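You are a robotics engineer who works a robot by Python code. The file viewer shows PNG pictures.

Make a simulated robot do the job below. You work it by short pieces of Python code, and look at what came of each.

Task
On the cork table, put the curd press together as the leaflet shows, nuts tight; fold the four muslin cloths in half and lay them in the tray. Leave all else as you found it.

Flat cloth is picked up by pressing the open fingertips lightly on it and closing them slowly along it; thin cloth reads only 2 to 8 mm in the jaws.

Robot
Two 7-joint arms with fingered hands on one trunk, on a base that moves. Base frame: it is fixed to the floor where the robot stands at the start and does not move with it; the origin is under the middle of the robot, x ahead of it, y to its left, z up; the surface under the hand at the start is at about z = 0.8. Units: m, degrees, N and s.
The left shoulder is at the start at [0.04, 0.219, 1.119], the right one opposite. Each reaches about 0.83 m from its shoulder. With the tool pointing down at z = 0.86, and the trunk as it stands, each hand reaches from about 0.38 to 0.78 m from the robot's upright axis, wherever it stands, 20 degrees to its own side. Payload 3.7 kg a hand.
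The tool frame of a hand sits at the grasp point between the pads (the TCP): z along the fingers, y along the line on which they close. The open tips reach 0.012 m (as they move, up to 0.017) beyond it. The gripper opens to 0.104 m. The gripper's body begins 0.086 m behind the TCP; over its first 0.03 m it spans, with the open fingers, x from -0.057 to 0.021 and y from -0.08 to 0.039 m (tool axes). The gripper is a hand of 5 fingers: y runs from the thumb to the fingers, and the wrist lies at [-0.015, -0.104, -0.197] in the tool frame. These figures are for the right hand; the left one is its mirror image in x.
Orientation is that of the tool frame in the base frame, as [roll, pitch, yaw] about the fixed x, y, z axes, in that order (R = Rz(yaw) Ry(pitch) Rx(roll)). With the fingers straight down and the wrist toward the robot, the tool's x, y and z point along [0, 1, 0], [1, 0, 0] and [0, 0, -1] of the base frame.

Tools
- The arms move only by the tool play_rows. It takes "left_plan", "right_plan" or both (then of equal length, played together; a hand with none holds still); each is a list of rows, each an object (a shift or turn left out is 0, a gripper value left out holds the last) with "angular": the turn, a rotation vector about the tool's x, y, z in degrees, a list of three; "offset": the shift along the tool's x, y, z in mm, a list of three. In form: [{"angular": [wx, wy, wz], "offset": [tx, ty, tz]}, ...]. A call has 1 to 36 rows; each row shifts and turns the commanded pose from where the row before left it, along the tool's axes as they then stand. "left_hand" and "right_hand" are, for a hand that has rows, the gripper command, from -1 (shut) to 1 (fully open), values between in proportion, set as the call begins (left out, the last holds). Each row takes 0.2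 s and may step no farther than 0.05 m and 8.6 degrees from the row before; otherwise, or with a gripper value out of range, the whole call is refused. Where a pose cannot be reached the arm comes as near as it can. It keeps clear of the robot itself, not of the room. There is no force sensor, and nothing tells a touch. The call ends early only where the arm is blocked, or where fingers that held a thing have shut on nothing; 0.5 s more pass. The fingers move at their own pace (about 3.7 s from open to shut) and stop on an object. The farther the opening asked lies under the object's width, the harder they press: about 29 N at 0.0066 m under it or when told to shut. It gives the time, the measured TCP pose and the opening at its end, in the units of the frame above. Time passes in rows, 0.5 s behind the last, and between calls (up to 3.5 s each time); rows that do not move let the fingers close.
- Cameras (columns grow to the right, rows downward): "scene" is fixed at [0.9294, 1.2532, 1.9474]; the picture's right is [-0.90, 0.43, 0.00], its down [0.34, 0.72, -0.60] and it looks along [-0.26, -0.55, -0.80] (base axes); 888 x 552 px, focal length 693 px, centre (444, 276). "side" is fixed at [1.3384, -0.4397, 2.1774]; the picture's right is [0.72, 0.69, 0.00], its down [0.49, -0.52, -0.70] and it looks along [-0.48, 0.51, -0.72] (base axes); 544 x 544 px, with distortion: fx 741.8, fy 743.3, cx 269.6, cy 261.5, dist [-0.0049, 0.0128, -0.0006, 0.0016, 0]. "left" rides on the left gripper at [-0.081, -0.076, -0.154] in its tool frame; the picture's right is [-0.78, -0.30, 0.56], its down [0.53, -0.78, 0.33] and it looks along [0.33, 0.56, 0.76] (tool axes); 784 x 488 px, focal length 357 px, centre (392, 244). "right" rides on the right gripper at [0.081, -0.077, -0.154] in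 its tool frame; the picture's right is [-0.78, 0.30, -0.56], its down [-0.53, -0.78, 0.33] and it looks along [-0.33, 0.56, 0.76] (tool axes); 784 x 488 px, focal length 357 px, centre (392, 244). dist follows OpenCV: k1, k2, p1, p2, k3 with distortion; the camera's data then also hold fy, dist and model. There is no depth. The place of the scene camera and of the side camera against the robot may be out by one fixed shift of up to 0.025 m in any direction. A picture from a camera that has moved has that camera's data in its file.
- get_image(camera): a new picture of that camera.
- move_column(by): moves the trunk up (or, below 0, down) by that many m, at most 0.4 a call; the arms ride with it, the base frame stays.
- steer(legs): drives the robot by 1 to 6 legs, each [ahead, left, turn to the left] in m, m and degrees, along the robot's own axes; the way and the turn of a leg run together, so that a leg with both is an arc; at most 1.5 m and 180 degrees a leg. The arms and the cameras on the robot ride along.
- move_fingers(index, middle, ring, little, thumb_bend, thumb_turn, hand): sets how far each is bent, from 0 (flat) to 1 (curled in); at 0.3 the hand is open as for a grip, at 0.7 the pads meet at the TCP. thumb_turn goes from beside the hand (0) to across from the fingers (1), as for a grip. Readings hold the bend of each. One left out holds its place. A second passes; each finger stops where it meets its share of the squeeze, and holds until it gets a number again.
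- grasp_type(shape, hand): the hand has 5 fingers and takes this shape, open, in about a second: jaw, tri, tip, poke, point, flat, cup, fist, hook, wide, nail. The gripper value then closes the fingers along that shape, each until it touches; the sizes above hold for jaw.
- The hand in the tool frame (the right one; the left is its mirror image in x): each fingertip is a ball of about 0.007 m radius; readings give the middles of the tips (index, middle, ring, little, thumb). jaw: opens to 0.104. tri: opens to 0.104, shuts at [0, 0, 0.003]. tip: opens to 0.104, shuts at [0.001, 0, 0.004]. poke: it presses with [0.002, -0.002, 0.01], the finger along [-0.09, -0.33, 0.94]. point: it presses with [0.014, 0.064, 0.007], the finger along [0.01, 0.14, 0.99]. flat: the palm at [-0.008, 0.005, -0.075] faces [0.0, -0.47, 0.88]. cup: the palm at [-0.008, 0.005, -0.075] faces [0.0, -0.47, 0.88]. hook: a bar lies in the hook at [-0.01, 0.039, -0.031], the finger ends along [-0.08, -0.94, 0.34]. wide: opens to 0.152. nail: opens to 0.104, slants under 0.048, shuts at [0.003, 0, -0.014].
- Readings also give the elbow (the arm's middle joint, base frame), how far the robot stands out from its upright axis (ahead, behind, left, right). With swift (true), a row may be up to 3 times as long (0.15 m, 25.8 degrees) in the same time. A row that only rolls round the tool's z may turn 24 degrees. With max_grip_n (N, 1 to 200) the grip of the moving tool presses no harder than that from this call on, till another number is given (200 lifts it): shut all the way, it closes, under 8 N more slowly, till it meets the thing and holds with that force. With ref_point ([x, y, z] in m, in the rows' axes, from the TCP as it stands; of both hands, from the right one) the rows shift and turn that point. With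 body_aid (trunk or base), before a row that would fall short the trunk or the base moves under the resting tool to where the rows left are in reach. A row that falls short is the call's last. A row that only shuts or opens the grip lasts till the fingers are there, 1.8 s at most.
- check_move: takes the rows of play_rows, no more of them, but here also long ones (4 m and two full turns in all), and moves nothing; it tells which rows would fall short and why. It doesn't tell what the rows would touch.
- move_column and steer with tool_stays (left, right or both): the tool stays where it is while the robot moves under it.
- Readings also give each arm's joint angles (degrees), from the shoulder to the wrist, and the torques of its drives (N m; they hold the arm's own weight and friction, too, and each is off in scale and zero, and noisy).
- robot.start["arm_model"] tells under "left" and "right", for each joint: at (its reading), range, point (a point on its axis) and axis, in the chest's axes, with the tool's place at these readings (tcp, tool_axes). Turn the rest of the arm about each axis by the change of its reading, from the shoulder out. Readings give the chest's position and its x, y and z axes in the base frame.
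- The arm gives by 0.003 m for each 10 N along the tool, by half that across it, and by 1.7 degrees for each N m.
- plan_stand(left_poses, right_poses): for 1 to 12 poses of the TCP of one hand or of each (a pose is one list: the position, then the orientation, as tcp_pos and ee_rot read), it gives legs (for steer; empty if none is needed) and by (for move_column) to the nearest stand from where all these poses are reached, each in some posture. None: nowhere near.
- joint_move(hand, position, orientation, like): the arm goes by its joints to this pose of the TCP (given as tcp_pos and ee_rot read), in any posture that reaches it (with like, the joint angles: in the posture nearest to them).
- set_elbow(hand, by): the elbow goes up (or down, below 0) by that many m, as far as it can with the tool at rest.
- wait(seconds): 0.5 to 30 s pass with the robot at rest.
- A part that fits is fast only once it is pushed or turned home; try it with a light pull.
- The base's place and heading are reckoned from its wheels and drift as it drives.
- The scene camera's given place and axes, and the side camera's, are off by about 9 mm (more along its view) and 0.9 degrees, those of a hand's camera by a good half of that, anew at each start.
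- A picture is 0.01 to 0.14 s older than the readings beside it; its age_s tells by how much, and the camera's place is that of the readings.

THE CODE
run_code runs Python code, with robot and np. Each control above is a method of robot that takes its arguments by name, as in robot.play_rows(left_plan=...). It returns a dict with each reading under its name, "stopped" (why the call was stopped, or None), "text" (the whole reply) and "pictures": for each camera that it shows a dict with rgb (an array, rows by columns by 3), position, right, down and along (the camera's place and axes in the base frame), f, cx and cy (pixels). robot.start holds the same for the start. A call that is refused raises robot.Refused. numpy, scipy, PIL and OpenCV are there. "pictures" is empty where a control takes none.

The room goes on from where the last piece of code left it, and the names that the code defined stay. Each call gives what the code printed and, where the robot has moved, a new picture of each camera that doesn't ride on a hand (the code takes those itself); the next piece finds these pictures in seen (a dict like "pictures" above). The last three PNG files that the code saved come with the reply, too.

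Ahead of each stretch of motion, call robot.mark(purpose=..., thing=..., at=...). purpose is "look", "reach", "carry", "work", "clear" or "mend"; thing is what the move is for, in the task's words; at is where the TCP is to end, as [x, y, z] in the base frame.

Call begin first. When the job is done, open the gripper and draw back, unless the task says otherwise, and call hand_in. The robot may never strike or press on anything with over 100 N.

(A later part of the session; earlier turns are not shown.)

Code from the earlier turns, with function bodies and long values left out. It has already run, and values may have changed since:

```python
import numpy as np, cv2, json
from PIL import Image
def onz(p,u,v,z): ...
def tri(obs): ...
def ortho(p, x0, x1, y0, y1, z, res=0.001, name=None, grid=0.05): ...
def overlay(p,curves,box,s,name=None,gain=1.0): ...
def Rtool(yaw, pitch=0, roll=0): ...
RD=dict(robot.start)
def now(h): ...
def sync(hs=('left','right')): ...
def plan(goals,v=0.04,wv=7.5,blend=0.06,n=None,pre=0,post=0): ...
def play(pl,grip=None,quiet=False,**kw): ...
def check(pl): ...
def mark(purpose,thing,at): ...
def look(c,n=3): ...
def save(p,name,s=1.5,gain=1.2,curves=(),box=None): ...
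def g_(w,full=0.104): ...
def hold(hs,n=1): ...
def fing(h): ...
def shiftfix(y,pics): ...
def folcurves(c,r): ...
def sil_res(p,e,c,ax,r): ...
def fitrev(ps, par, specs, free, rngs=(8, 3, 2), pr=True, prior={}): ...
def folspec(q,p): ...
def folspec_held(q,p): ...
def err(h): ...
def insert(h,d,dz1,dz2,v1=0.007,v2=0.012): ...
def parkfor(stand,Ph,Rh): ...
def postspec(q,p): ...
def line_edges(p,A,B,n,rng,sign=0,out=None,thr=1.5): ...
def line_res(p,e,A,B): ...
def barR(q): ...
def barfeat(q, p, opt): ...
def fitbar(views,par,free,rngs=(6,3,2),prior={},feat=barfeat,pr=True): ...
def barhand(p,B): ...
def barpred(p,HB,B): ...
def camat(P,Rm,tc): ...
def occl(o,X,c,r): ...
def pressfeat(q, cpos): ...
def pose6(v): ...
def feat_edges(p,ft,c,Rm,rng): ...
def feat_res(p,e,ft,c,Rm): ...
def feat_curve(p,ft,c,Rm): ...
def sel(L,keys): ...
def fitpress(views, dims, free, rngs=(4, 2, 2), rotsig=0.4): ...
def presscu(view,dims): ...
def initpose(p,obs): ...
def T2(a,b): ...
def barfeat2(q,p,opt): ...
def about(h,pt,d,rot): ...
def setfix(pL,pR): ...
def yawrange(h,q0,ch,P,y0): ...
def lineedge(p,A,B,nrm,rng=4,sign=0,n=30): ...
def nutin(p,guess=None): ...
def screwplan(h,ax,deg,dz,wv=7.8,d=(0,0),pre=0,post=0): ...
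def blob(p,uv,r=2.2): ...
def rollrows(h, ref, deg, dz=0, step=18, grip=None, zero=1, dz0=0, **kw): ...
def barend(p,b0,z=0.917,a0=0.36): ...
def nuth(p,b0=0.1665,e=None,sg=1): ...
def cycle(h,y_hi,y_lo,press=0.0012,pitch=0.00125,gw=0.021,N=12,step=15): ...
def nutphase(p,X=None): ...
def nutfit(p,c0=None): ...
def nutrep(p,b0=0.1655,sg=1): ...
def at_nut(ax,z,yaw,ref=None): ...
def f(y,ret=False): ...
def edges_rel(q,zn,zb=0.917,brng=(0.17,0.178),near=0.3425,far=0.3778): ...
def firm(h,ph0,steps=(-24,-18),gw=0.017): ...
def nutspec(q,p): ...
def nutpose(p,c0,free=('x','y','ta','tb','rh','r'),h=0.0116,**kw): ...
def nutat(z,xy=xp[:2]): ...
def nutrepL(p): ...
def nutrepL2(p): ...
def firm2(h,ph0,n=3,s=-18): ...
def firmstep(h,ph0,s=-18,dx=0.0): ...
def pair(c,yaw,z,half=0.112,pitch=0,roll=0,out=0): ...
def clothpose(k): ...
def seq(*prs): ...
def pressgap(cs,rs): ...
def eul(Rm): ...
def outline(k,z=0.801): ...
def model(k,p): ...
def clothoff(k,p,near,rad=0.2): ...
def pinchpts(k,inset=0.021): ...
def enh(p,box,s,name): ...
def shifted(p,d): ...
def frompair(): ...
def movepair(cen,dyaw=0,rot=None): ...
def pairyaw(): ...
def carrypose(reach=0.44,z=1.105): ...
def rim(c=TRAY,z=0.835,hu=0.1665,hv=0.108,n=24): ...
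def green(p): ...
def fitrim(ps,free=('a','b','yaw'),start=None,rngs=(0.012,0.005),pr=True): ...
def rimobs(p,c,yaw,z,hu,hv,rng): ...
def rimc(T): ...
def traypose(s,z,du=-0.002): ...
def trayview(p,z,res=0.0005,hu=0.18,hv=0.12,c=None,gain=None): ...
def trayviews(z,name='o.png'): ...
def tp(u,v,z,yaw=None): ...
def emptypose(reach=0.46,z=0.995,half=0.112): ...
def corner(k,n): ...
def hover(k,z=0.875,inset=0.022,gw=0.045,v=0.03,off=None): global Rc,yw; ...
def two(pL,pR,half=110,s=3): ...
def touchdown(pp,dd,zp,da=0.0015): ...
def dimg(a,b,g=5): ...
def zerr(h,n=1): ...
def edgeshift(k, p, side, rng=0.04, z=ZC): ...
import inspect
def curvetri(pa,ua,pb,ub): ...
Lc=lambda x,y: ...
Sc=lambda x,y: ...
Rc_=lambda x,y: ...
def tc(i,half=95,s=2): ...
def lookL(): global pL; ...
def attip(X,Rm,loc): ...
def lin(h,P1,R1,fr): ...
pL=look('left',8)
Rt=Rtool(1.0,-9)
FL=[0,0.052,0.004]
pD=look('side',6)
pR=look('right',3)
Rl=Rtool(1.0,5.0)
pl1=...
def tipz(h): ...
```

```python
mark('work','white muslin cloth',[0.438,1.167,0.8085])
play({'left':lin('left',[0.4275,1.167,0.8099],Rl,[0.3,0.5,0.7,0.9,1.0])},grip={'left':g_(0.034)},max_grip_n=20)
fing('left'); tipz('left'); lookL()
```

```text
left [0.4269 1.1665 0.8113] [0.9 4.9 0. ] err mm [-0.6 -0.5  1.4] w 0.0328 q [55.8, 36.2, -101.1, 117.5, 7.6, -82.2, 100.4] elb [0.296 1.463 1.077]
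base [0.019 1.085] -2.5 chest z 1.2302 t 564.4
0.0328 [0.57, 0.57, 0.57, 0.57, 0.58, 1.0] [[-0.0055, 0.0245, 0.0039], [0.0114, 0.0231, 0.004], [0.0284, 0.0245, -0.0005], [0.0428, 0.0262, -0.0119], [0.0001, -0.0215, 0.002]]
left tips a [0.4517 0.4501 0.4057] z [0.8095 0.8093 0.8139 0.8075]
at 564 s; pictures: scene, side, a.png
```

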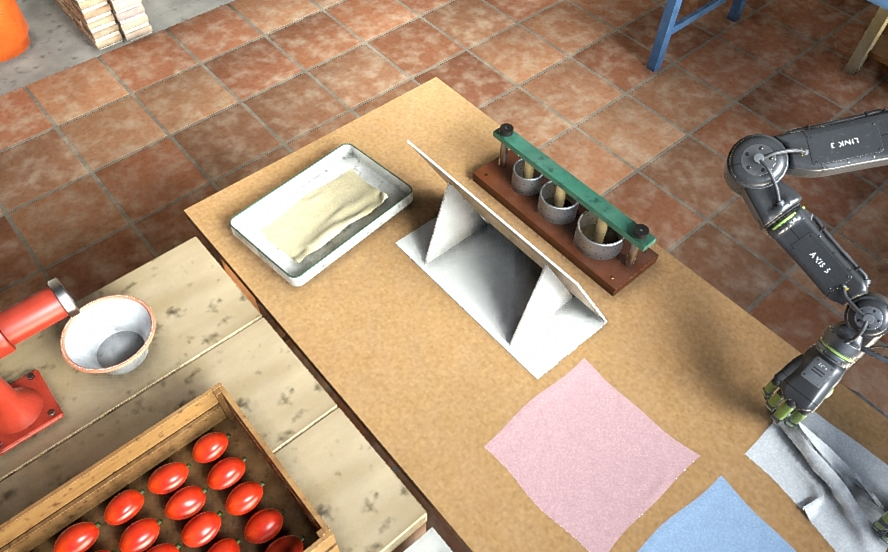

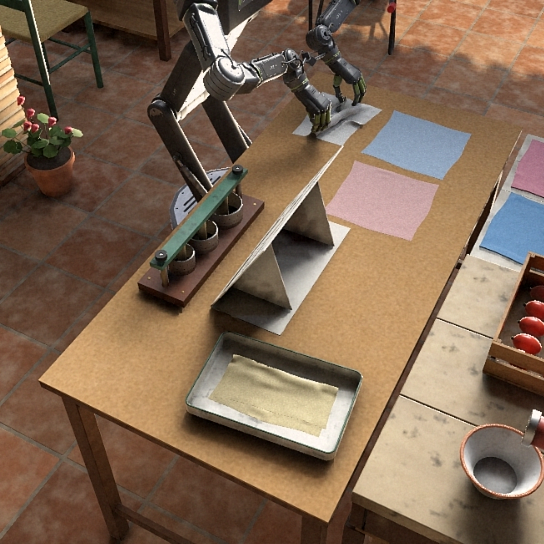

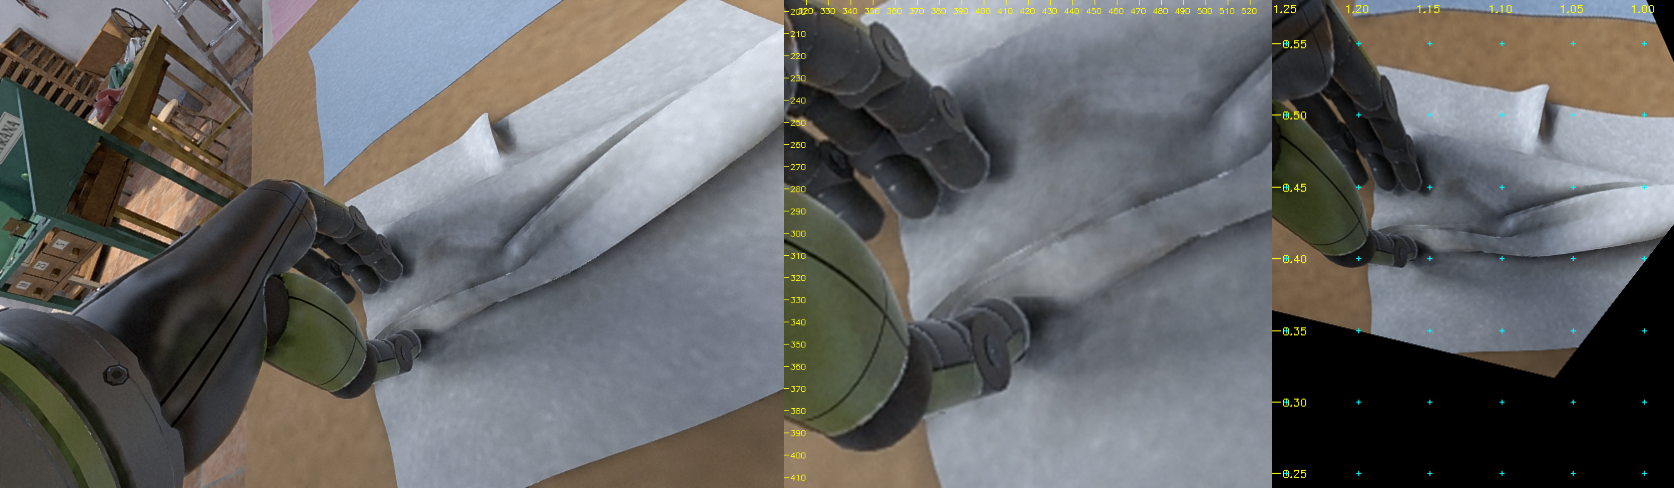

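```python
Rl=Rtool(1.0,0.7)
mark('work','white muslin cloth',[0.417,1.167,0.8087])
play({'left':lin('left',[0.4272,1.167,0.8087],Rl,[0.5,1.0])},quiet=True); tipz('left'); print(err('left'))
play({'left':lin('left',[0.4172,1.167,0.8087],Rl,[0.35,0.6,0.85,1.0])},grip={'left':g_(0.012)},max_grip_n=20)
fing('left'); tipz('left'); lookL()
```

```text
left tips a [0.4522 0.4505 0.4029] z [0.8069 0.8068 0.8113 0.807 ]
[ 0.37684774 -0.38986915  1.8       ]
left [0.417  1.1669 0.8093] [ 1.   0.8 -0.1] err mm [-0.2 -0.1  0.6] w 0.0104 q [56.6, 36.5, -100.6, 117.9, 12.8, -81.6, 99.3] elb [0.297 1.465 1.081]
base [0.019 1.085] -2.5 chest z 1.2302 t 566.7
0.0104 [0.7, 0.7, 0.69, 0.69, 0.74, 1.0] [[-0.0069, 0.0101, 0.0033], [0.0112, 0.0093, 0.0014], [0.0277, 0.0083, 0.0002], [0.0407, 0.0112, -0.012], [-0.0009, 0.0031, -0.0028]]
left tips a [0.4272 0.4261 0.42  ] z [0.8062 0.808  0.8092 0.8121]
at 567 s; pictures: scene, side, a.png
```

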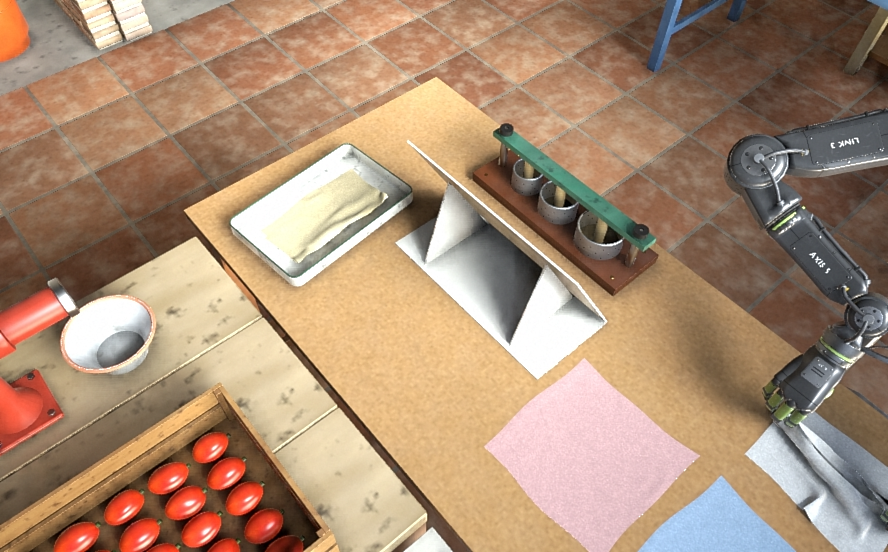

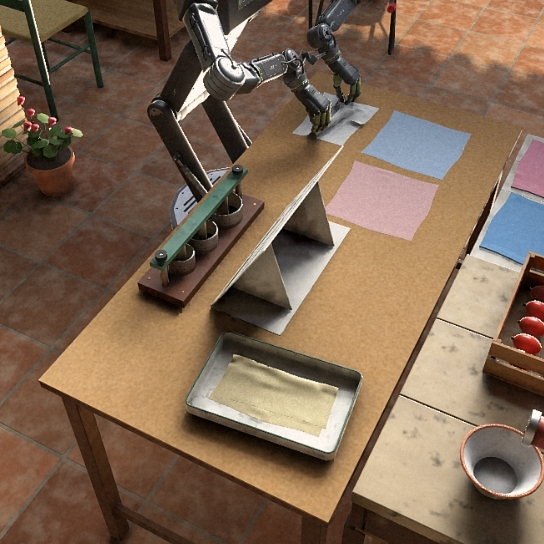

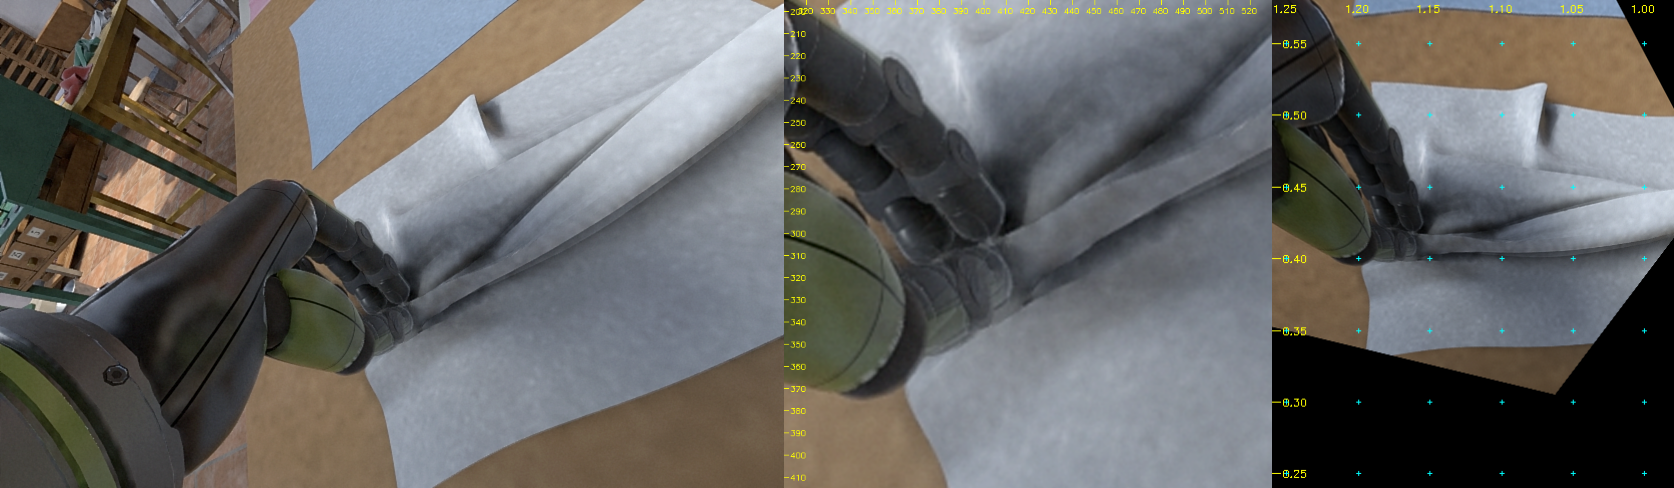

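```python
r=robot.get_image(camera='left'); print({k:r[k] for k in r if k.startswith('left_') and k in('left_grip_width','left_bend','left_fingertips')}, r.get('clock'))
pL=look('left',4); print(RD['left_grip_width'],RD['clock']); tipz('left')
pS=look('scene',6)
Image.fromarray(np.hstack([overlay(pL,[],(340,230,520,400),5,None,1.4),overlay(pS,[],(788,410,888,552),6,None,0.9)[:850]])).save('a.png')
```

```text
{} None
0.0104 566.7
left tips a [0.4272 0.4261 0.42  ] z [0.8062 0.808  0.8092 0.8121]
at 567 s; pictures: a.png
```

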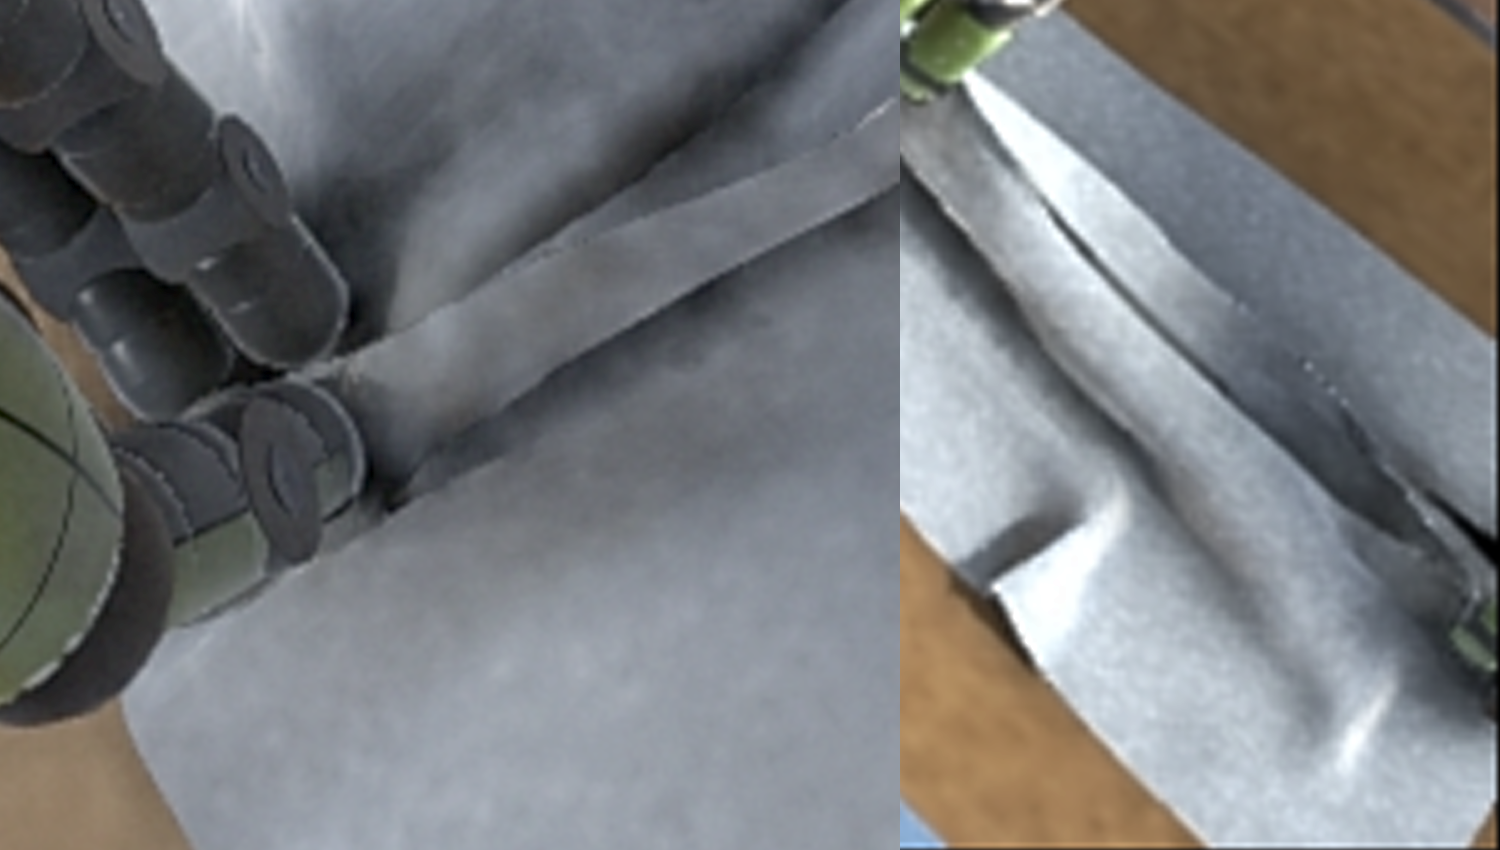

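```python
mark('work','white muslin cloth',[0.417,1.167,0.8087])
play(hold('left',4),grip={'left':-1},max_grip_n=14); fing('left'); tipz('left')
pL0=look('left',3)
mark('carry','white muslin cloth',[0.415,1.168,0.84])
play(plan({'left':[([0.415,1.168,0.84],Rtool(1.0,0))]},v=0.008)); fing('left'); lookL()
Image.fromarray(np.hstack([overlay(pL0,[],(340,230,520,400),4,None,1.4),overlay(pL,[],(340,230,520,400),4,None,1.4)])).save('b.png')
```

```text
left [0.4166 1.1665 0.8098] [1.  0.7 0. ] err mm [-0.6 -0.5  1.1] w 0.005 q [56.6, 36.4, -100.6, 118.0, 12.8, -81.7, 99.3] elb [0.297 1.464 1.081]
base [0.019 1.085] -2.5 chest z 1.2302 t 568.6
0.005 [0.7, 0.7, 0.71, 0.71, 0.72, 1.0] [[-0.0068, 0.0065, 0.0031], [0.0116, 0.0086, 0.0031], [0.0279, 0.0048, 0.0004], [0.0433, 0.0065, -0.0121], [-0.0001, -0.0009, -0.0002]]
left tips a [0.4233 0.4251 0.4157] z [0.8068 0.8068 0.8095 0.81  ]
left [0.4143 1.1678 0.8402] [ 1.  -0.1 -0.2] err mm [-0.7 -0.2  0.2] w 0.0043 q [59.7, 37.7, -98.9, 122.4, 17.5, -84.6, 98.2] elb [0.303 1.469 1.096]
base [0.019 1.085] -2.5 chest z 1.2307 t 570.1
0.0043 [0.7, 0.71, 0.71, 0.71, 0.72, 1.0] [[-0.0068, 0.0065, 0.0031], [0.0111, 0.0059, 0.0019], [0.028, 0.0039, -0.0001], [0.0432, 0.0058, -0.0117], [0.0004, -0.0002, -0.001]]
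at 570 s; pictures: scene, side, a.png, b.png
```

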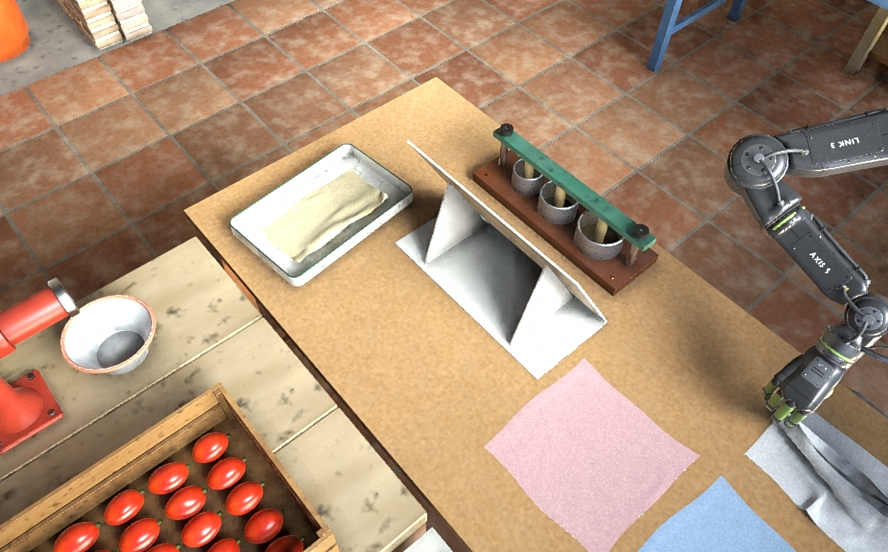

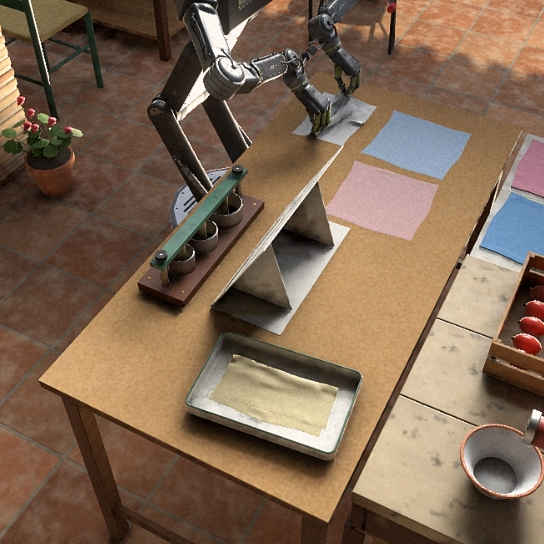

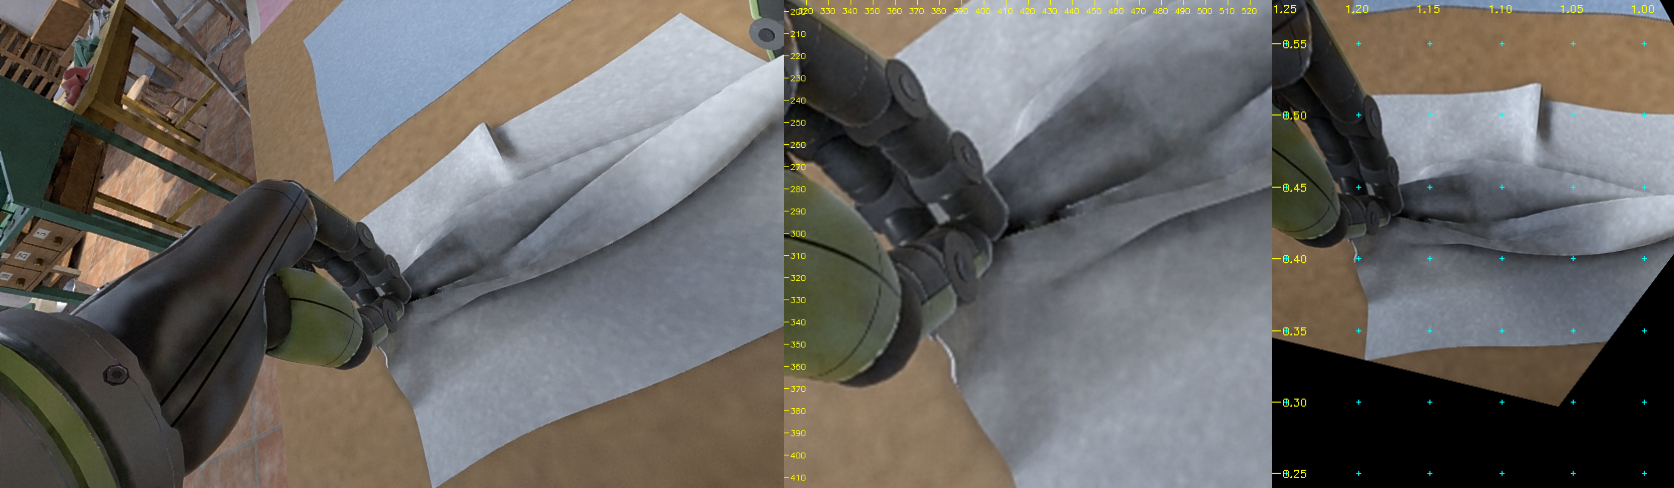

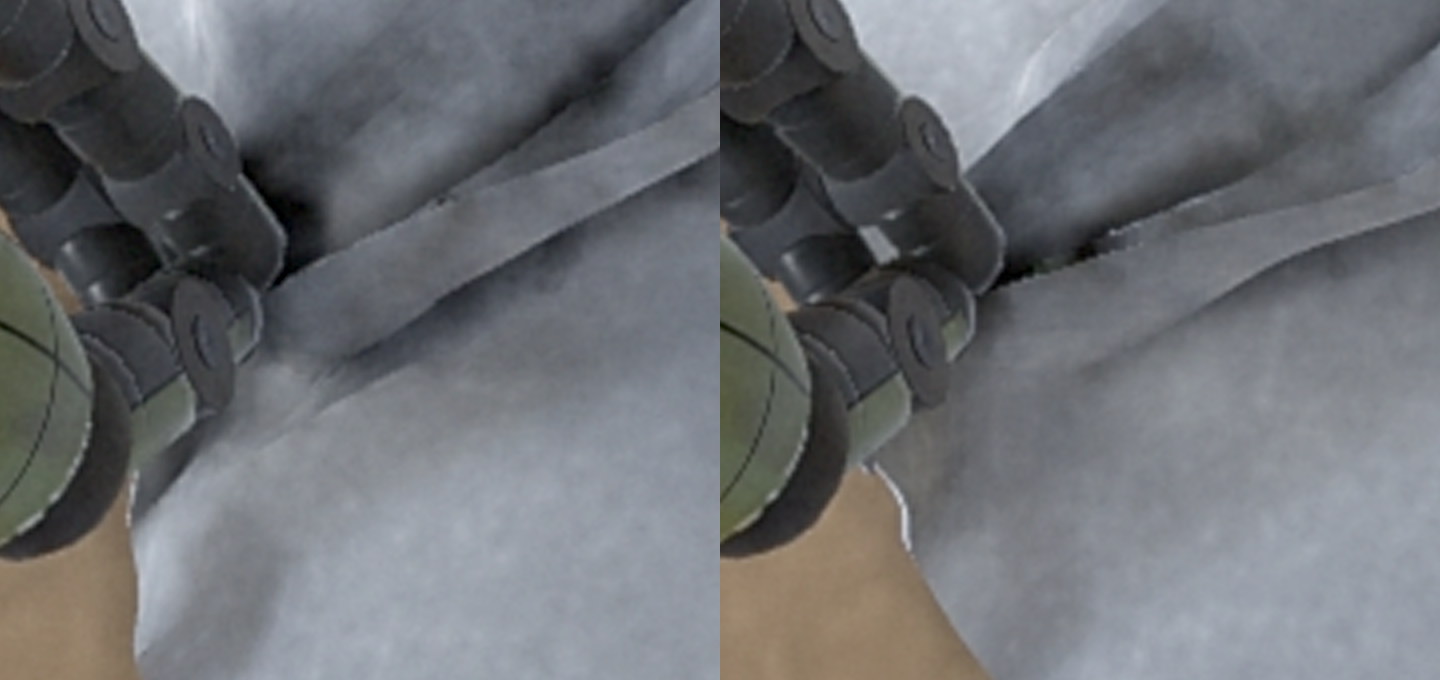

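```python
sync(); 
c0,Ps=frompair(); print(c0,pairyaw(),Ps['left'][0],Ps['right'][0])
mark('carry','white muslin cloth',[0.455,0.957,0.975])
play(plan(seq(movepair(c0+[0.005,0,0.07]),movepair([0.455,c0[1],0.975])),v=0.016),max_grip_n=14)
pL=look('left',3);pR=look('right',3);pS=look('scene',4);pD=look('side',4)
Image.fromarray(np.hstack([save(pL,None,1.0),save(pR,None,1.0)])).save('a.png')
Image.fromarray(np.hstack([overlay(pS,[],(700,360,888,552),4,None,1.0),overlay(pD,[],(280,30,408,158),6,None,1.0)])).save('b.png')
```

```text
[0.4135805  1.06225615 0.83955   ] -0.3867188911413543 [0.41429282 1.16779109 0.8402    ] [0.41286818 0.95672122 0.8389    ]
clock: 572.8
left_tcp_pos: [0.1134, 1.212, 0.9759]
left_ee_rot: [179.9, 0.0, 107.0]
left_grip_width: 0.0
left_shape: jaw
left_bend: [0.68, 0.71, 0.71, 0.71, 0.7, 1.0]
left_fingertips: [[-0.0062, 0.0061, 0.0047], [0.0112, 0.0044, 0.0041], [0.0283, 0.0028, -0.0005], [0.0432, 0.0058, -0.0117], [0.0009, -0.0033, 0.0036]]
left_joint angles: [75.1, 38.9, -86.1, 126.9, 40.1, -92.7, 89.5]
left_joint torques: [12.64, 0.19, 6.48, 1.24, -0.77, 0.02, 0.12]
left_elbow: [-0.093, 1.472, 1.166]
right_tcp_pos: [0.1696, 1.0094, 0.9743]
right_ee_rot: [-180.0, -0.1, 106.9]
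right_grip_width: 0.0032
right_shape: ja
STOPPED stopped in row 11 (left hand): the held thing left the tool; the commanded pose is now the measured one
left [0.4554 1.167  0.9759] [1.1 0.1 0. ] err mm [0. 0. 0.] w 0.0 q [75.1, 38.9, -86.1, 126.9, 40.1, -92.7, 89.5] elb [0.328 1.474 1.166]
right [0.454  0.9568 0.9743] [ 1.  -0.   0.1] err mm [0. 0. 0.] w 0.0032 q [82.6, 42.3, -94.2, 125.9, 43.1, -80.8, 84.9] elb [0.284 0.654 1.198]
base [0.019 1.085] -2.5 chest z 1.2306 t 572.8
at 578 s; pictures: scene, side, a.png, b.png
```

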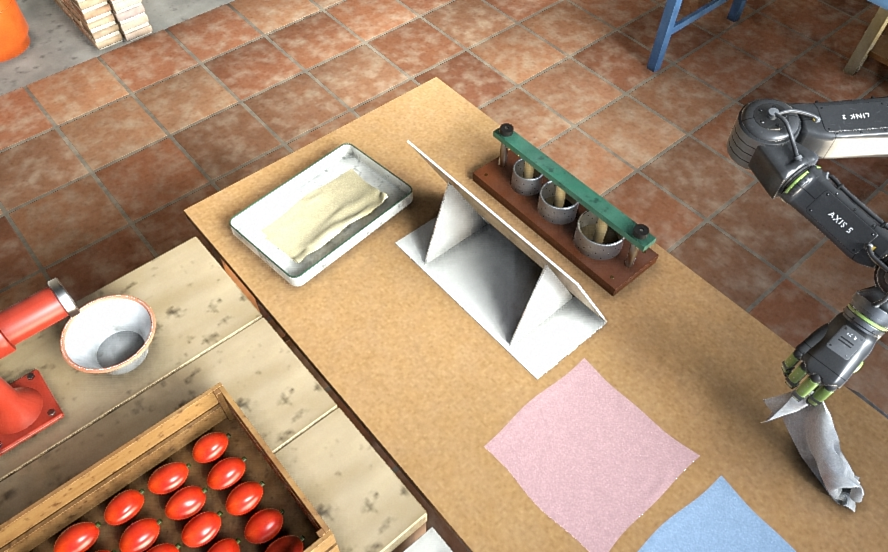

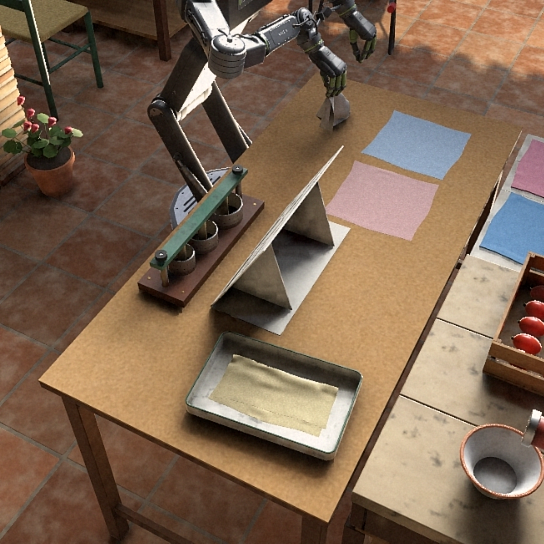

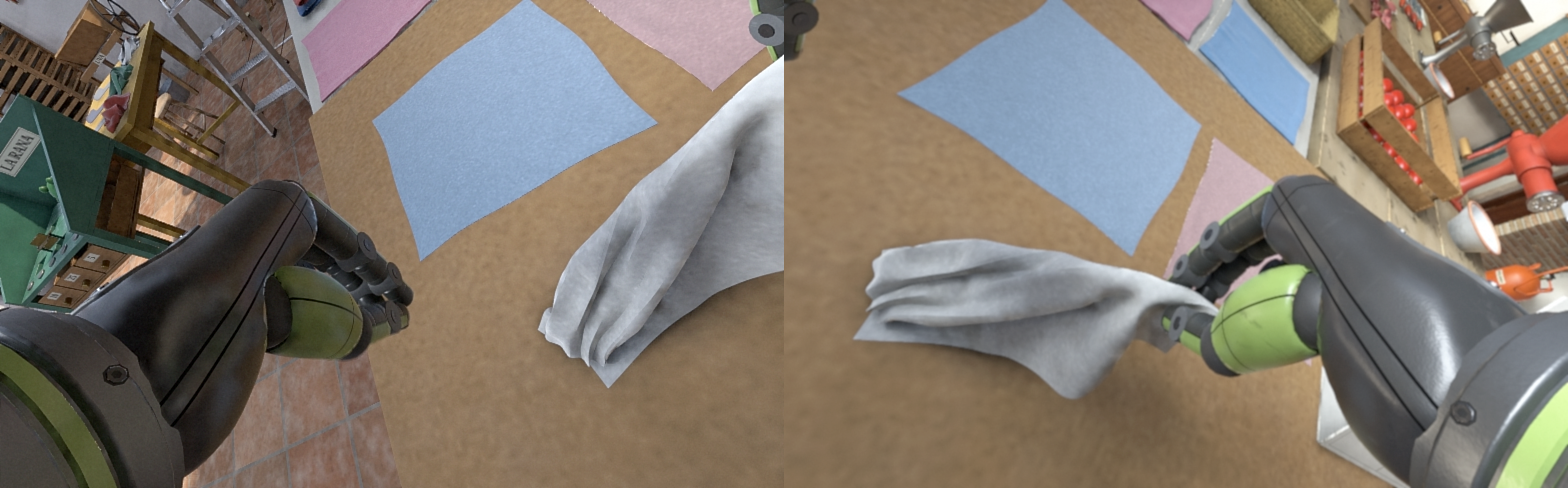

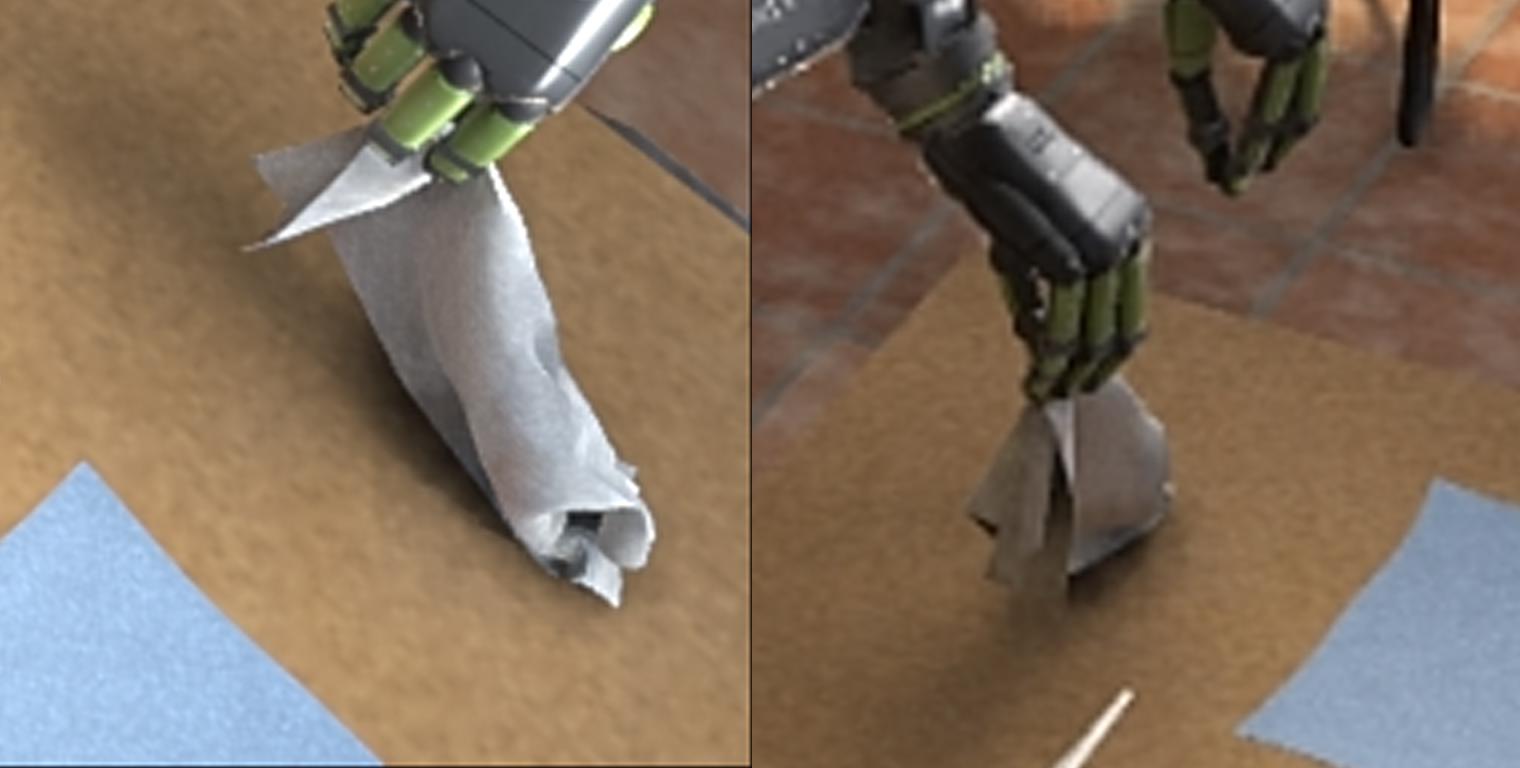

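```python
pL=look('left',10);pR=look('right',10);pS=look('scene',12);pD=look('side',10)
Image.fromarray(np.hstack([overlay(pL,[],(520,220,690,400),5,None,1.0),overlay(pR,[],(55,200,215,380),5,None,1.0)])).save('a.png')
Image.fromarray(np.hstack([overlay(pS,[],(790,430,880,520),10,None,1.0),overlay(pD,[],(305,80,365,140),15,None,1.3)])).save('b.png')
print(pL['position'],pR['position'])
```

```text
[0.37398023 1.07943399 1.13698967] [0.37030991 1.04024047 1.13154693]
at 579 s; pictures: a.png, b.png
```

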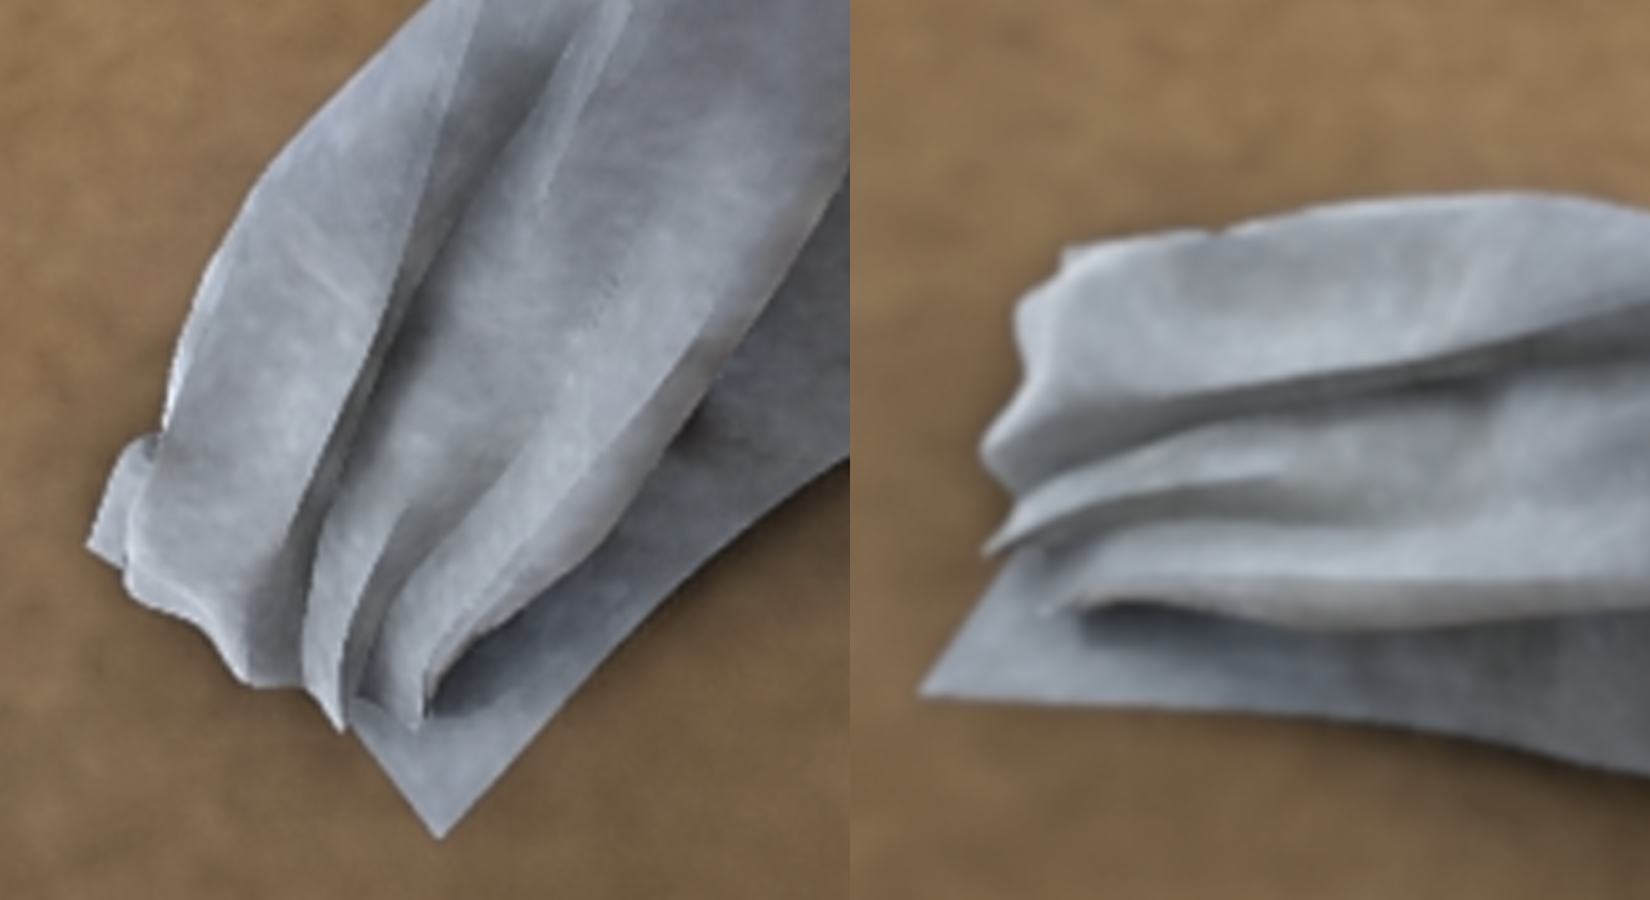

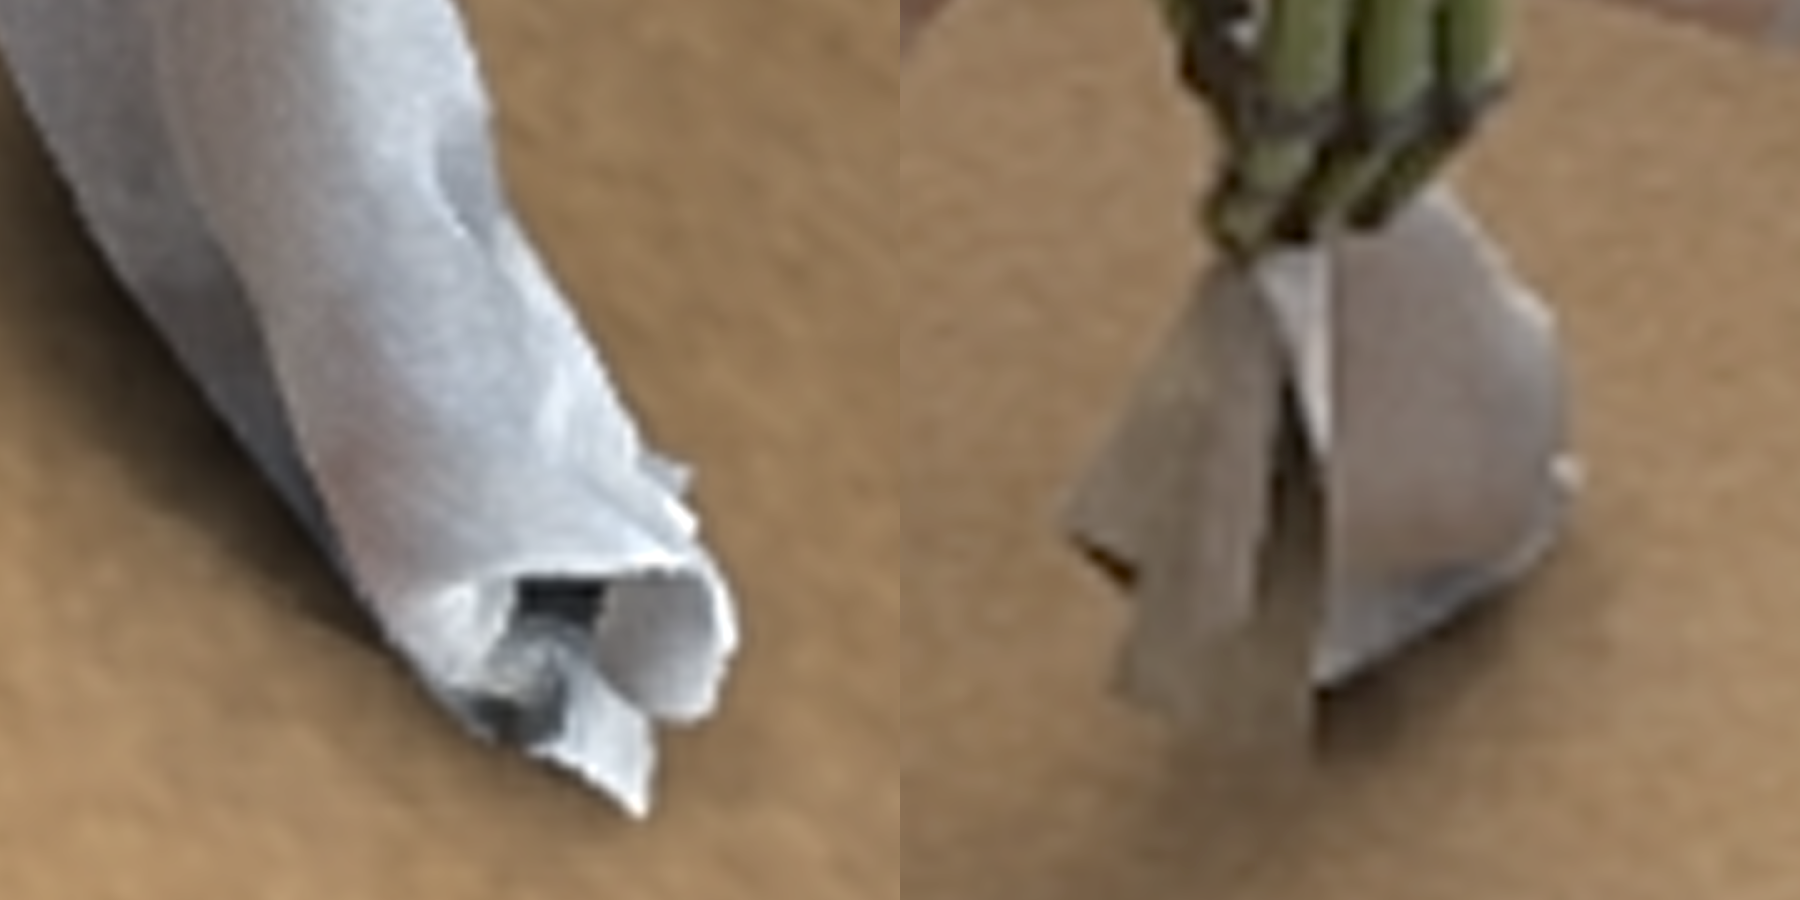

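```python
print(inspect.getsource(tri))
L5=lambda x,y:(520+x/5,220+y/5); R5=lambda x,y:(55+(x-850)/5,200+y/5); S10=lambda x,y:(790+x/10,430+y/10)
for nm,o in dict(F=[(pL,L5(88,545)),(pS,S10(643,815))],T1=[(pL,L5(127,585)),(pS,S10(500,572))],T2=[(pL,L5(248,683)),(pS,S10(700,556))],P2=[(pL,L5(340,730)),(pS,S10(692,530))],P3=[(pL,L5(417,728)),(pS,S10(690,468))],N=[(pL,L5(440,835)),(pR,R5(922,692))],T2r=[(pL,L5(248,683)),(pR,R5(980,455))]).items():
    print(nm,tri(o))
print(onz(pL,*L5(440,835),0.803),onz(pR,*R5(922,692),0.803),onz(pL,*L5(88,545),0.803),onz(pS,*S10(643,815),0.803))
```

```text
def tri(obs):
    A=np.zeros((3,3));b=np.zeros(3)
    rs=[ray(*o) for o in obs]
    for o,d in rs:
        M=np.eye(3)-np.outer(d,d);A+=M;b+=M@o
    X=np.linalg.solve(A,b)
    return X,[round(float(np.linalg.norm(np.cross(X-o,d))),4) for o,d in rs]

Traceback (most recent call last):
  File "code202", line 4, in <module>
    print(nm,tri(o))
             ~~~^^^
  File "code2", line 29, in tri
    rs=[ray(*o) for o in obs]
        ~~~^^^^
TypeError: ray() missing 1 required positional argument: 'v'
at 579 s; pictures: none, as the robot has not moved
```

```python
def tr(*o): 
    X,e=tri([(p,*uv) for p,uv in o]); return X.round(4),e
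for nm,o in dict(F=[(pL,L5(88,545)),(pS,S10(643,815))],T1=[(pL,L5(127,585)),(pS,S10(500,572))],T2=[(pL,L5(248,683)),(pS,S10(700,556))],P2=[(pL,L5(340,730)),(pS,S10(692,530))],P3=[(pL,L5(417,728)),(pS,S10(690,468))],N=[(pL,L5(440,835)),(pR,R5(922,692))],T2r=[(pL,L5(248,683)),(pR,R5(980,455))]).items():
    print(nm,tr(*o))
print(onz(pL,*L5(440,835),0.803),onz(pR,*R5(922,692),0.803),onz(pL,*L5(88,545),0.803),onz(pS,*S10(643,815),0.803))
```

```text
F (array([0.4523, 1.1262, 0.804 ]), [0.0002, 0.0002])
T1 (array([0.4407, 1.1049, 0.8169]), [0.0167, 0.0167])
T2 (array([0.4192, 1.1096, 0.8236]), [0.0024, 0.0024])
P2 (array([0.4097, 1.1049, 0.8144]), [0.0004, 0.0004])
P3 (array([0.4055, 1.0965, 0.8218]), [0.0021, 0.0021])
N (array([0.3927, 1.1023, 0.7773]), [0.0014, 0.0014])
T2r (array([0.4227, 1.1155, 0.7904]), [0.0015, 0.0015])
[0.39266495 1.10065191 0.803     ] [0.38979908 1.09784769 0.803     ] [0.45249739 1.12614991 0.803     ] [0.45159542 1.12663402 0.803     ]
at 579 s; pictures: none, as the robot has not moved
```

```python
mark('mend','white muslin cloth',[0.436,1.092,0.87])
Rl=Rtool(1.0,0)
pl1=plan({'left':[([0.45,1.15,0.91],Rl),([0.436,1.098,0.872],Rl)],'right':[([0.448,0.925,0.945],Rtool(1.0)),([0.44,0.897,0.895],Rtool(1.0))]},v=0.016)
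print(len(pl1['left']),check(pl1)[:100])
play(pl1,grip={'left':g_(0.05)},max_grip_n=14)
pL=look('left',6);pR=look('right',6);pS=look('scene',10)
Image.fromarray(np.hstack([save(pL,None,1.0),save(pR,None,1.0)])).save('a.png')
Image.fromarray(np.hstack([overlay(pL,[],(340,220,560,440),4,None,1.2),overlay(pS,[],(778,420,888,530),8,None,1.0)])).save('b.png')
```

```text
11 every row is in reach
left fingertips at the last pose, as now bent (base frame): [[0.121, 1.136, 0.
left [0.4359 1.0983 0.8721] [1.  0.2 0.1] err mm [-0.1  0.3  0.1] w 0.0497 q [63.5, 24.8, -94.8, 115.6, 24.3, -91.2, 97.2] elb [0.339 1.404 1.098]
right [0.4399 0.8968 0.8951] [ 1.1 -0.1  0.2] err mm [-0.1 -0.2  0.1] w 0.0032 q [72.2, 52.9, -99.2, 125.1, 29.5, -68.9, 83.1] elb [0.232 0.614 1.165]
base [0.019 1.085] -2.5 chest z 1.2308 t 581.9
at 582 s; pictures: scene, side, a.png, b.png
```

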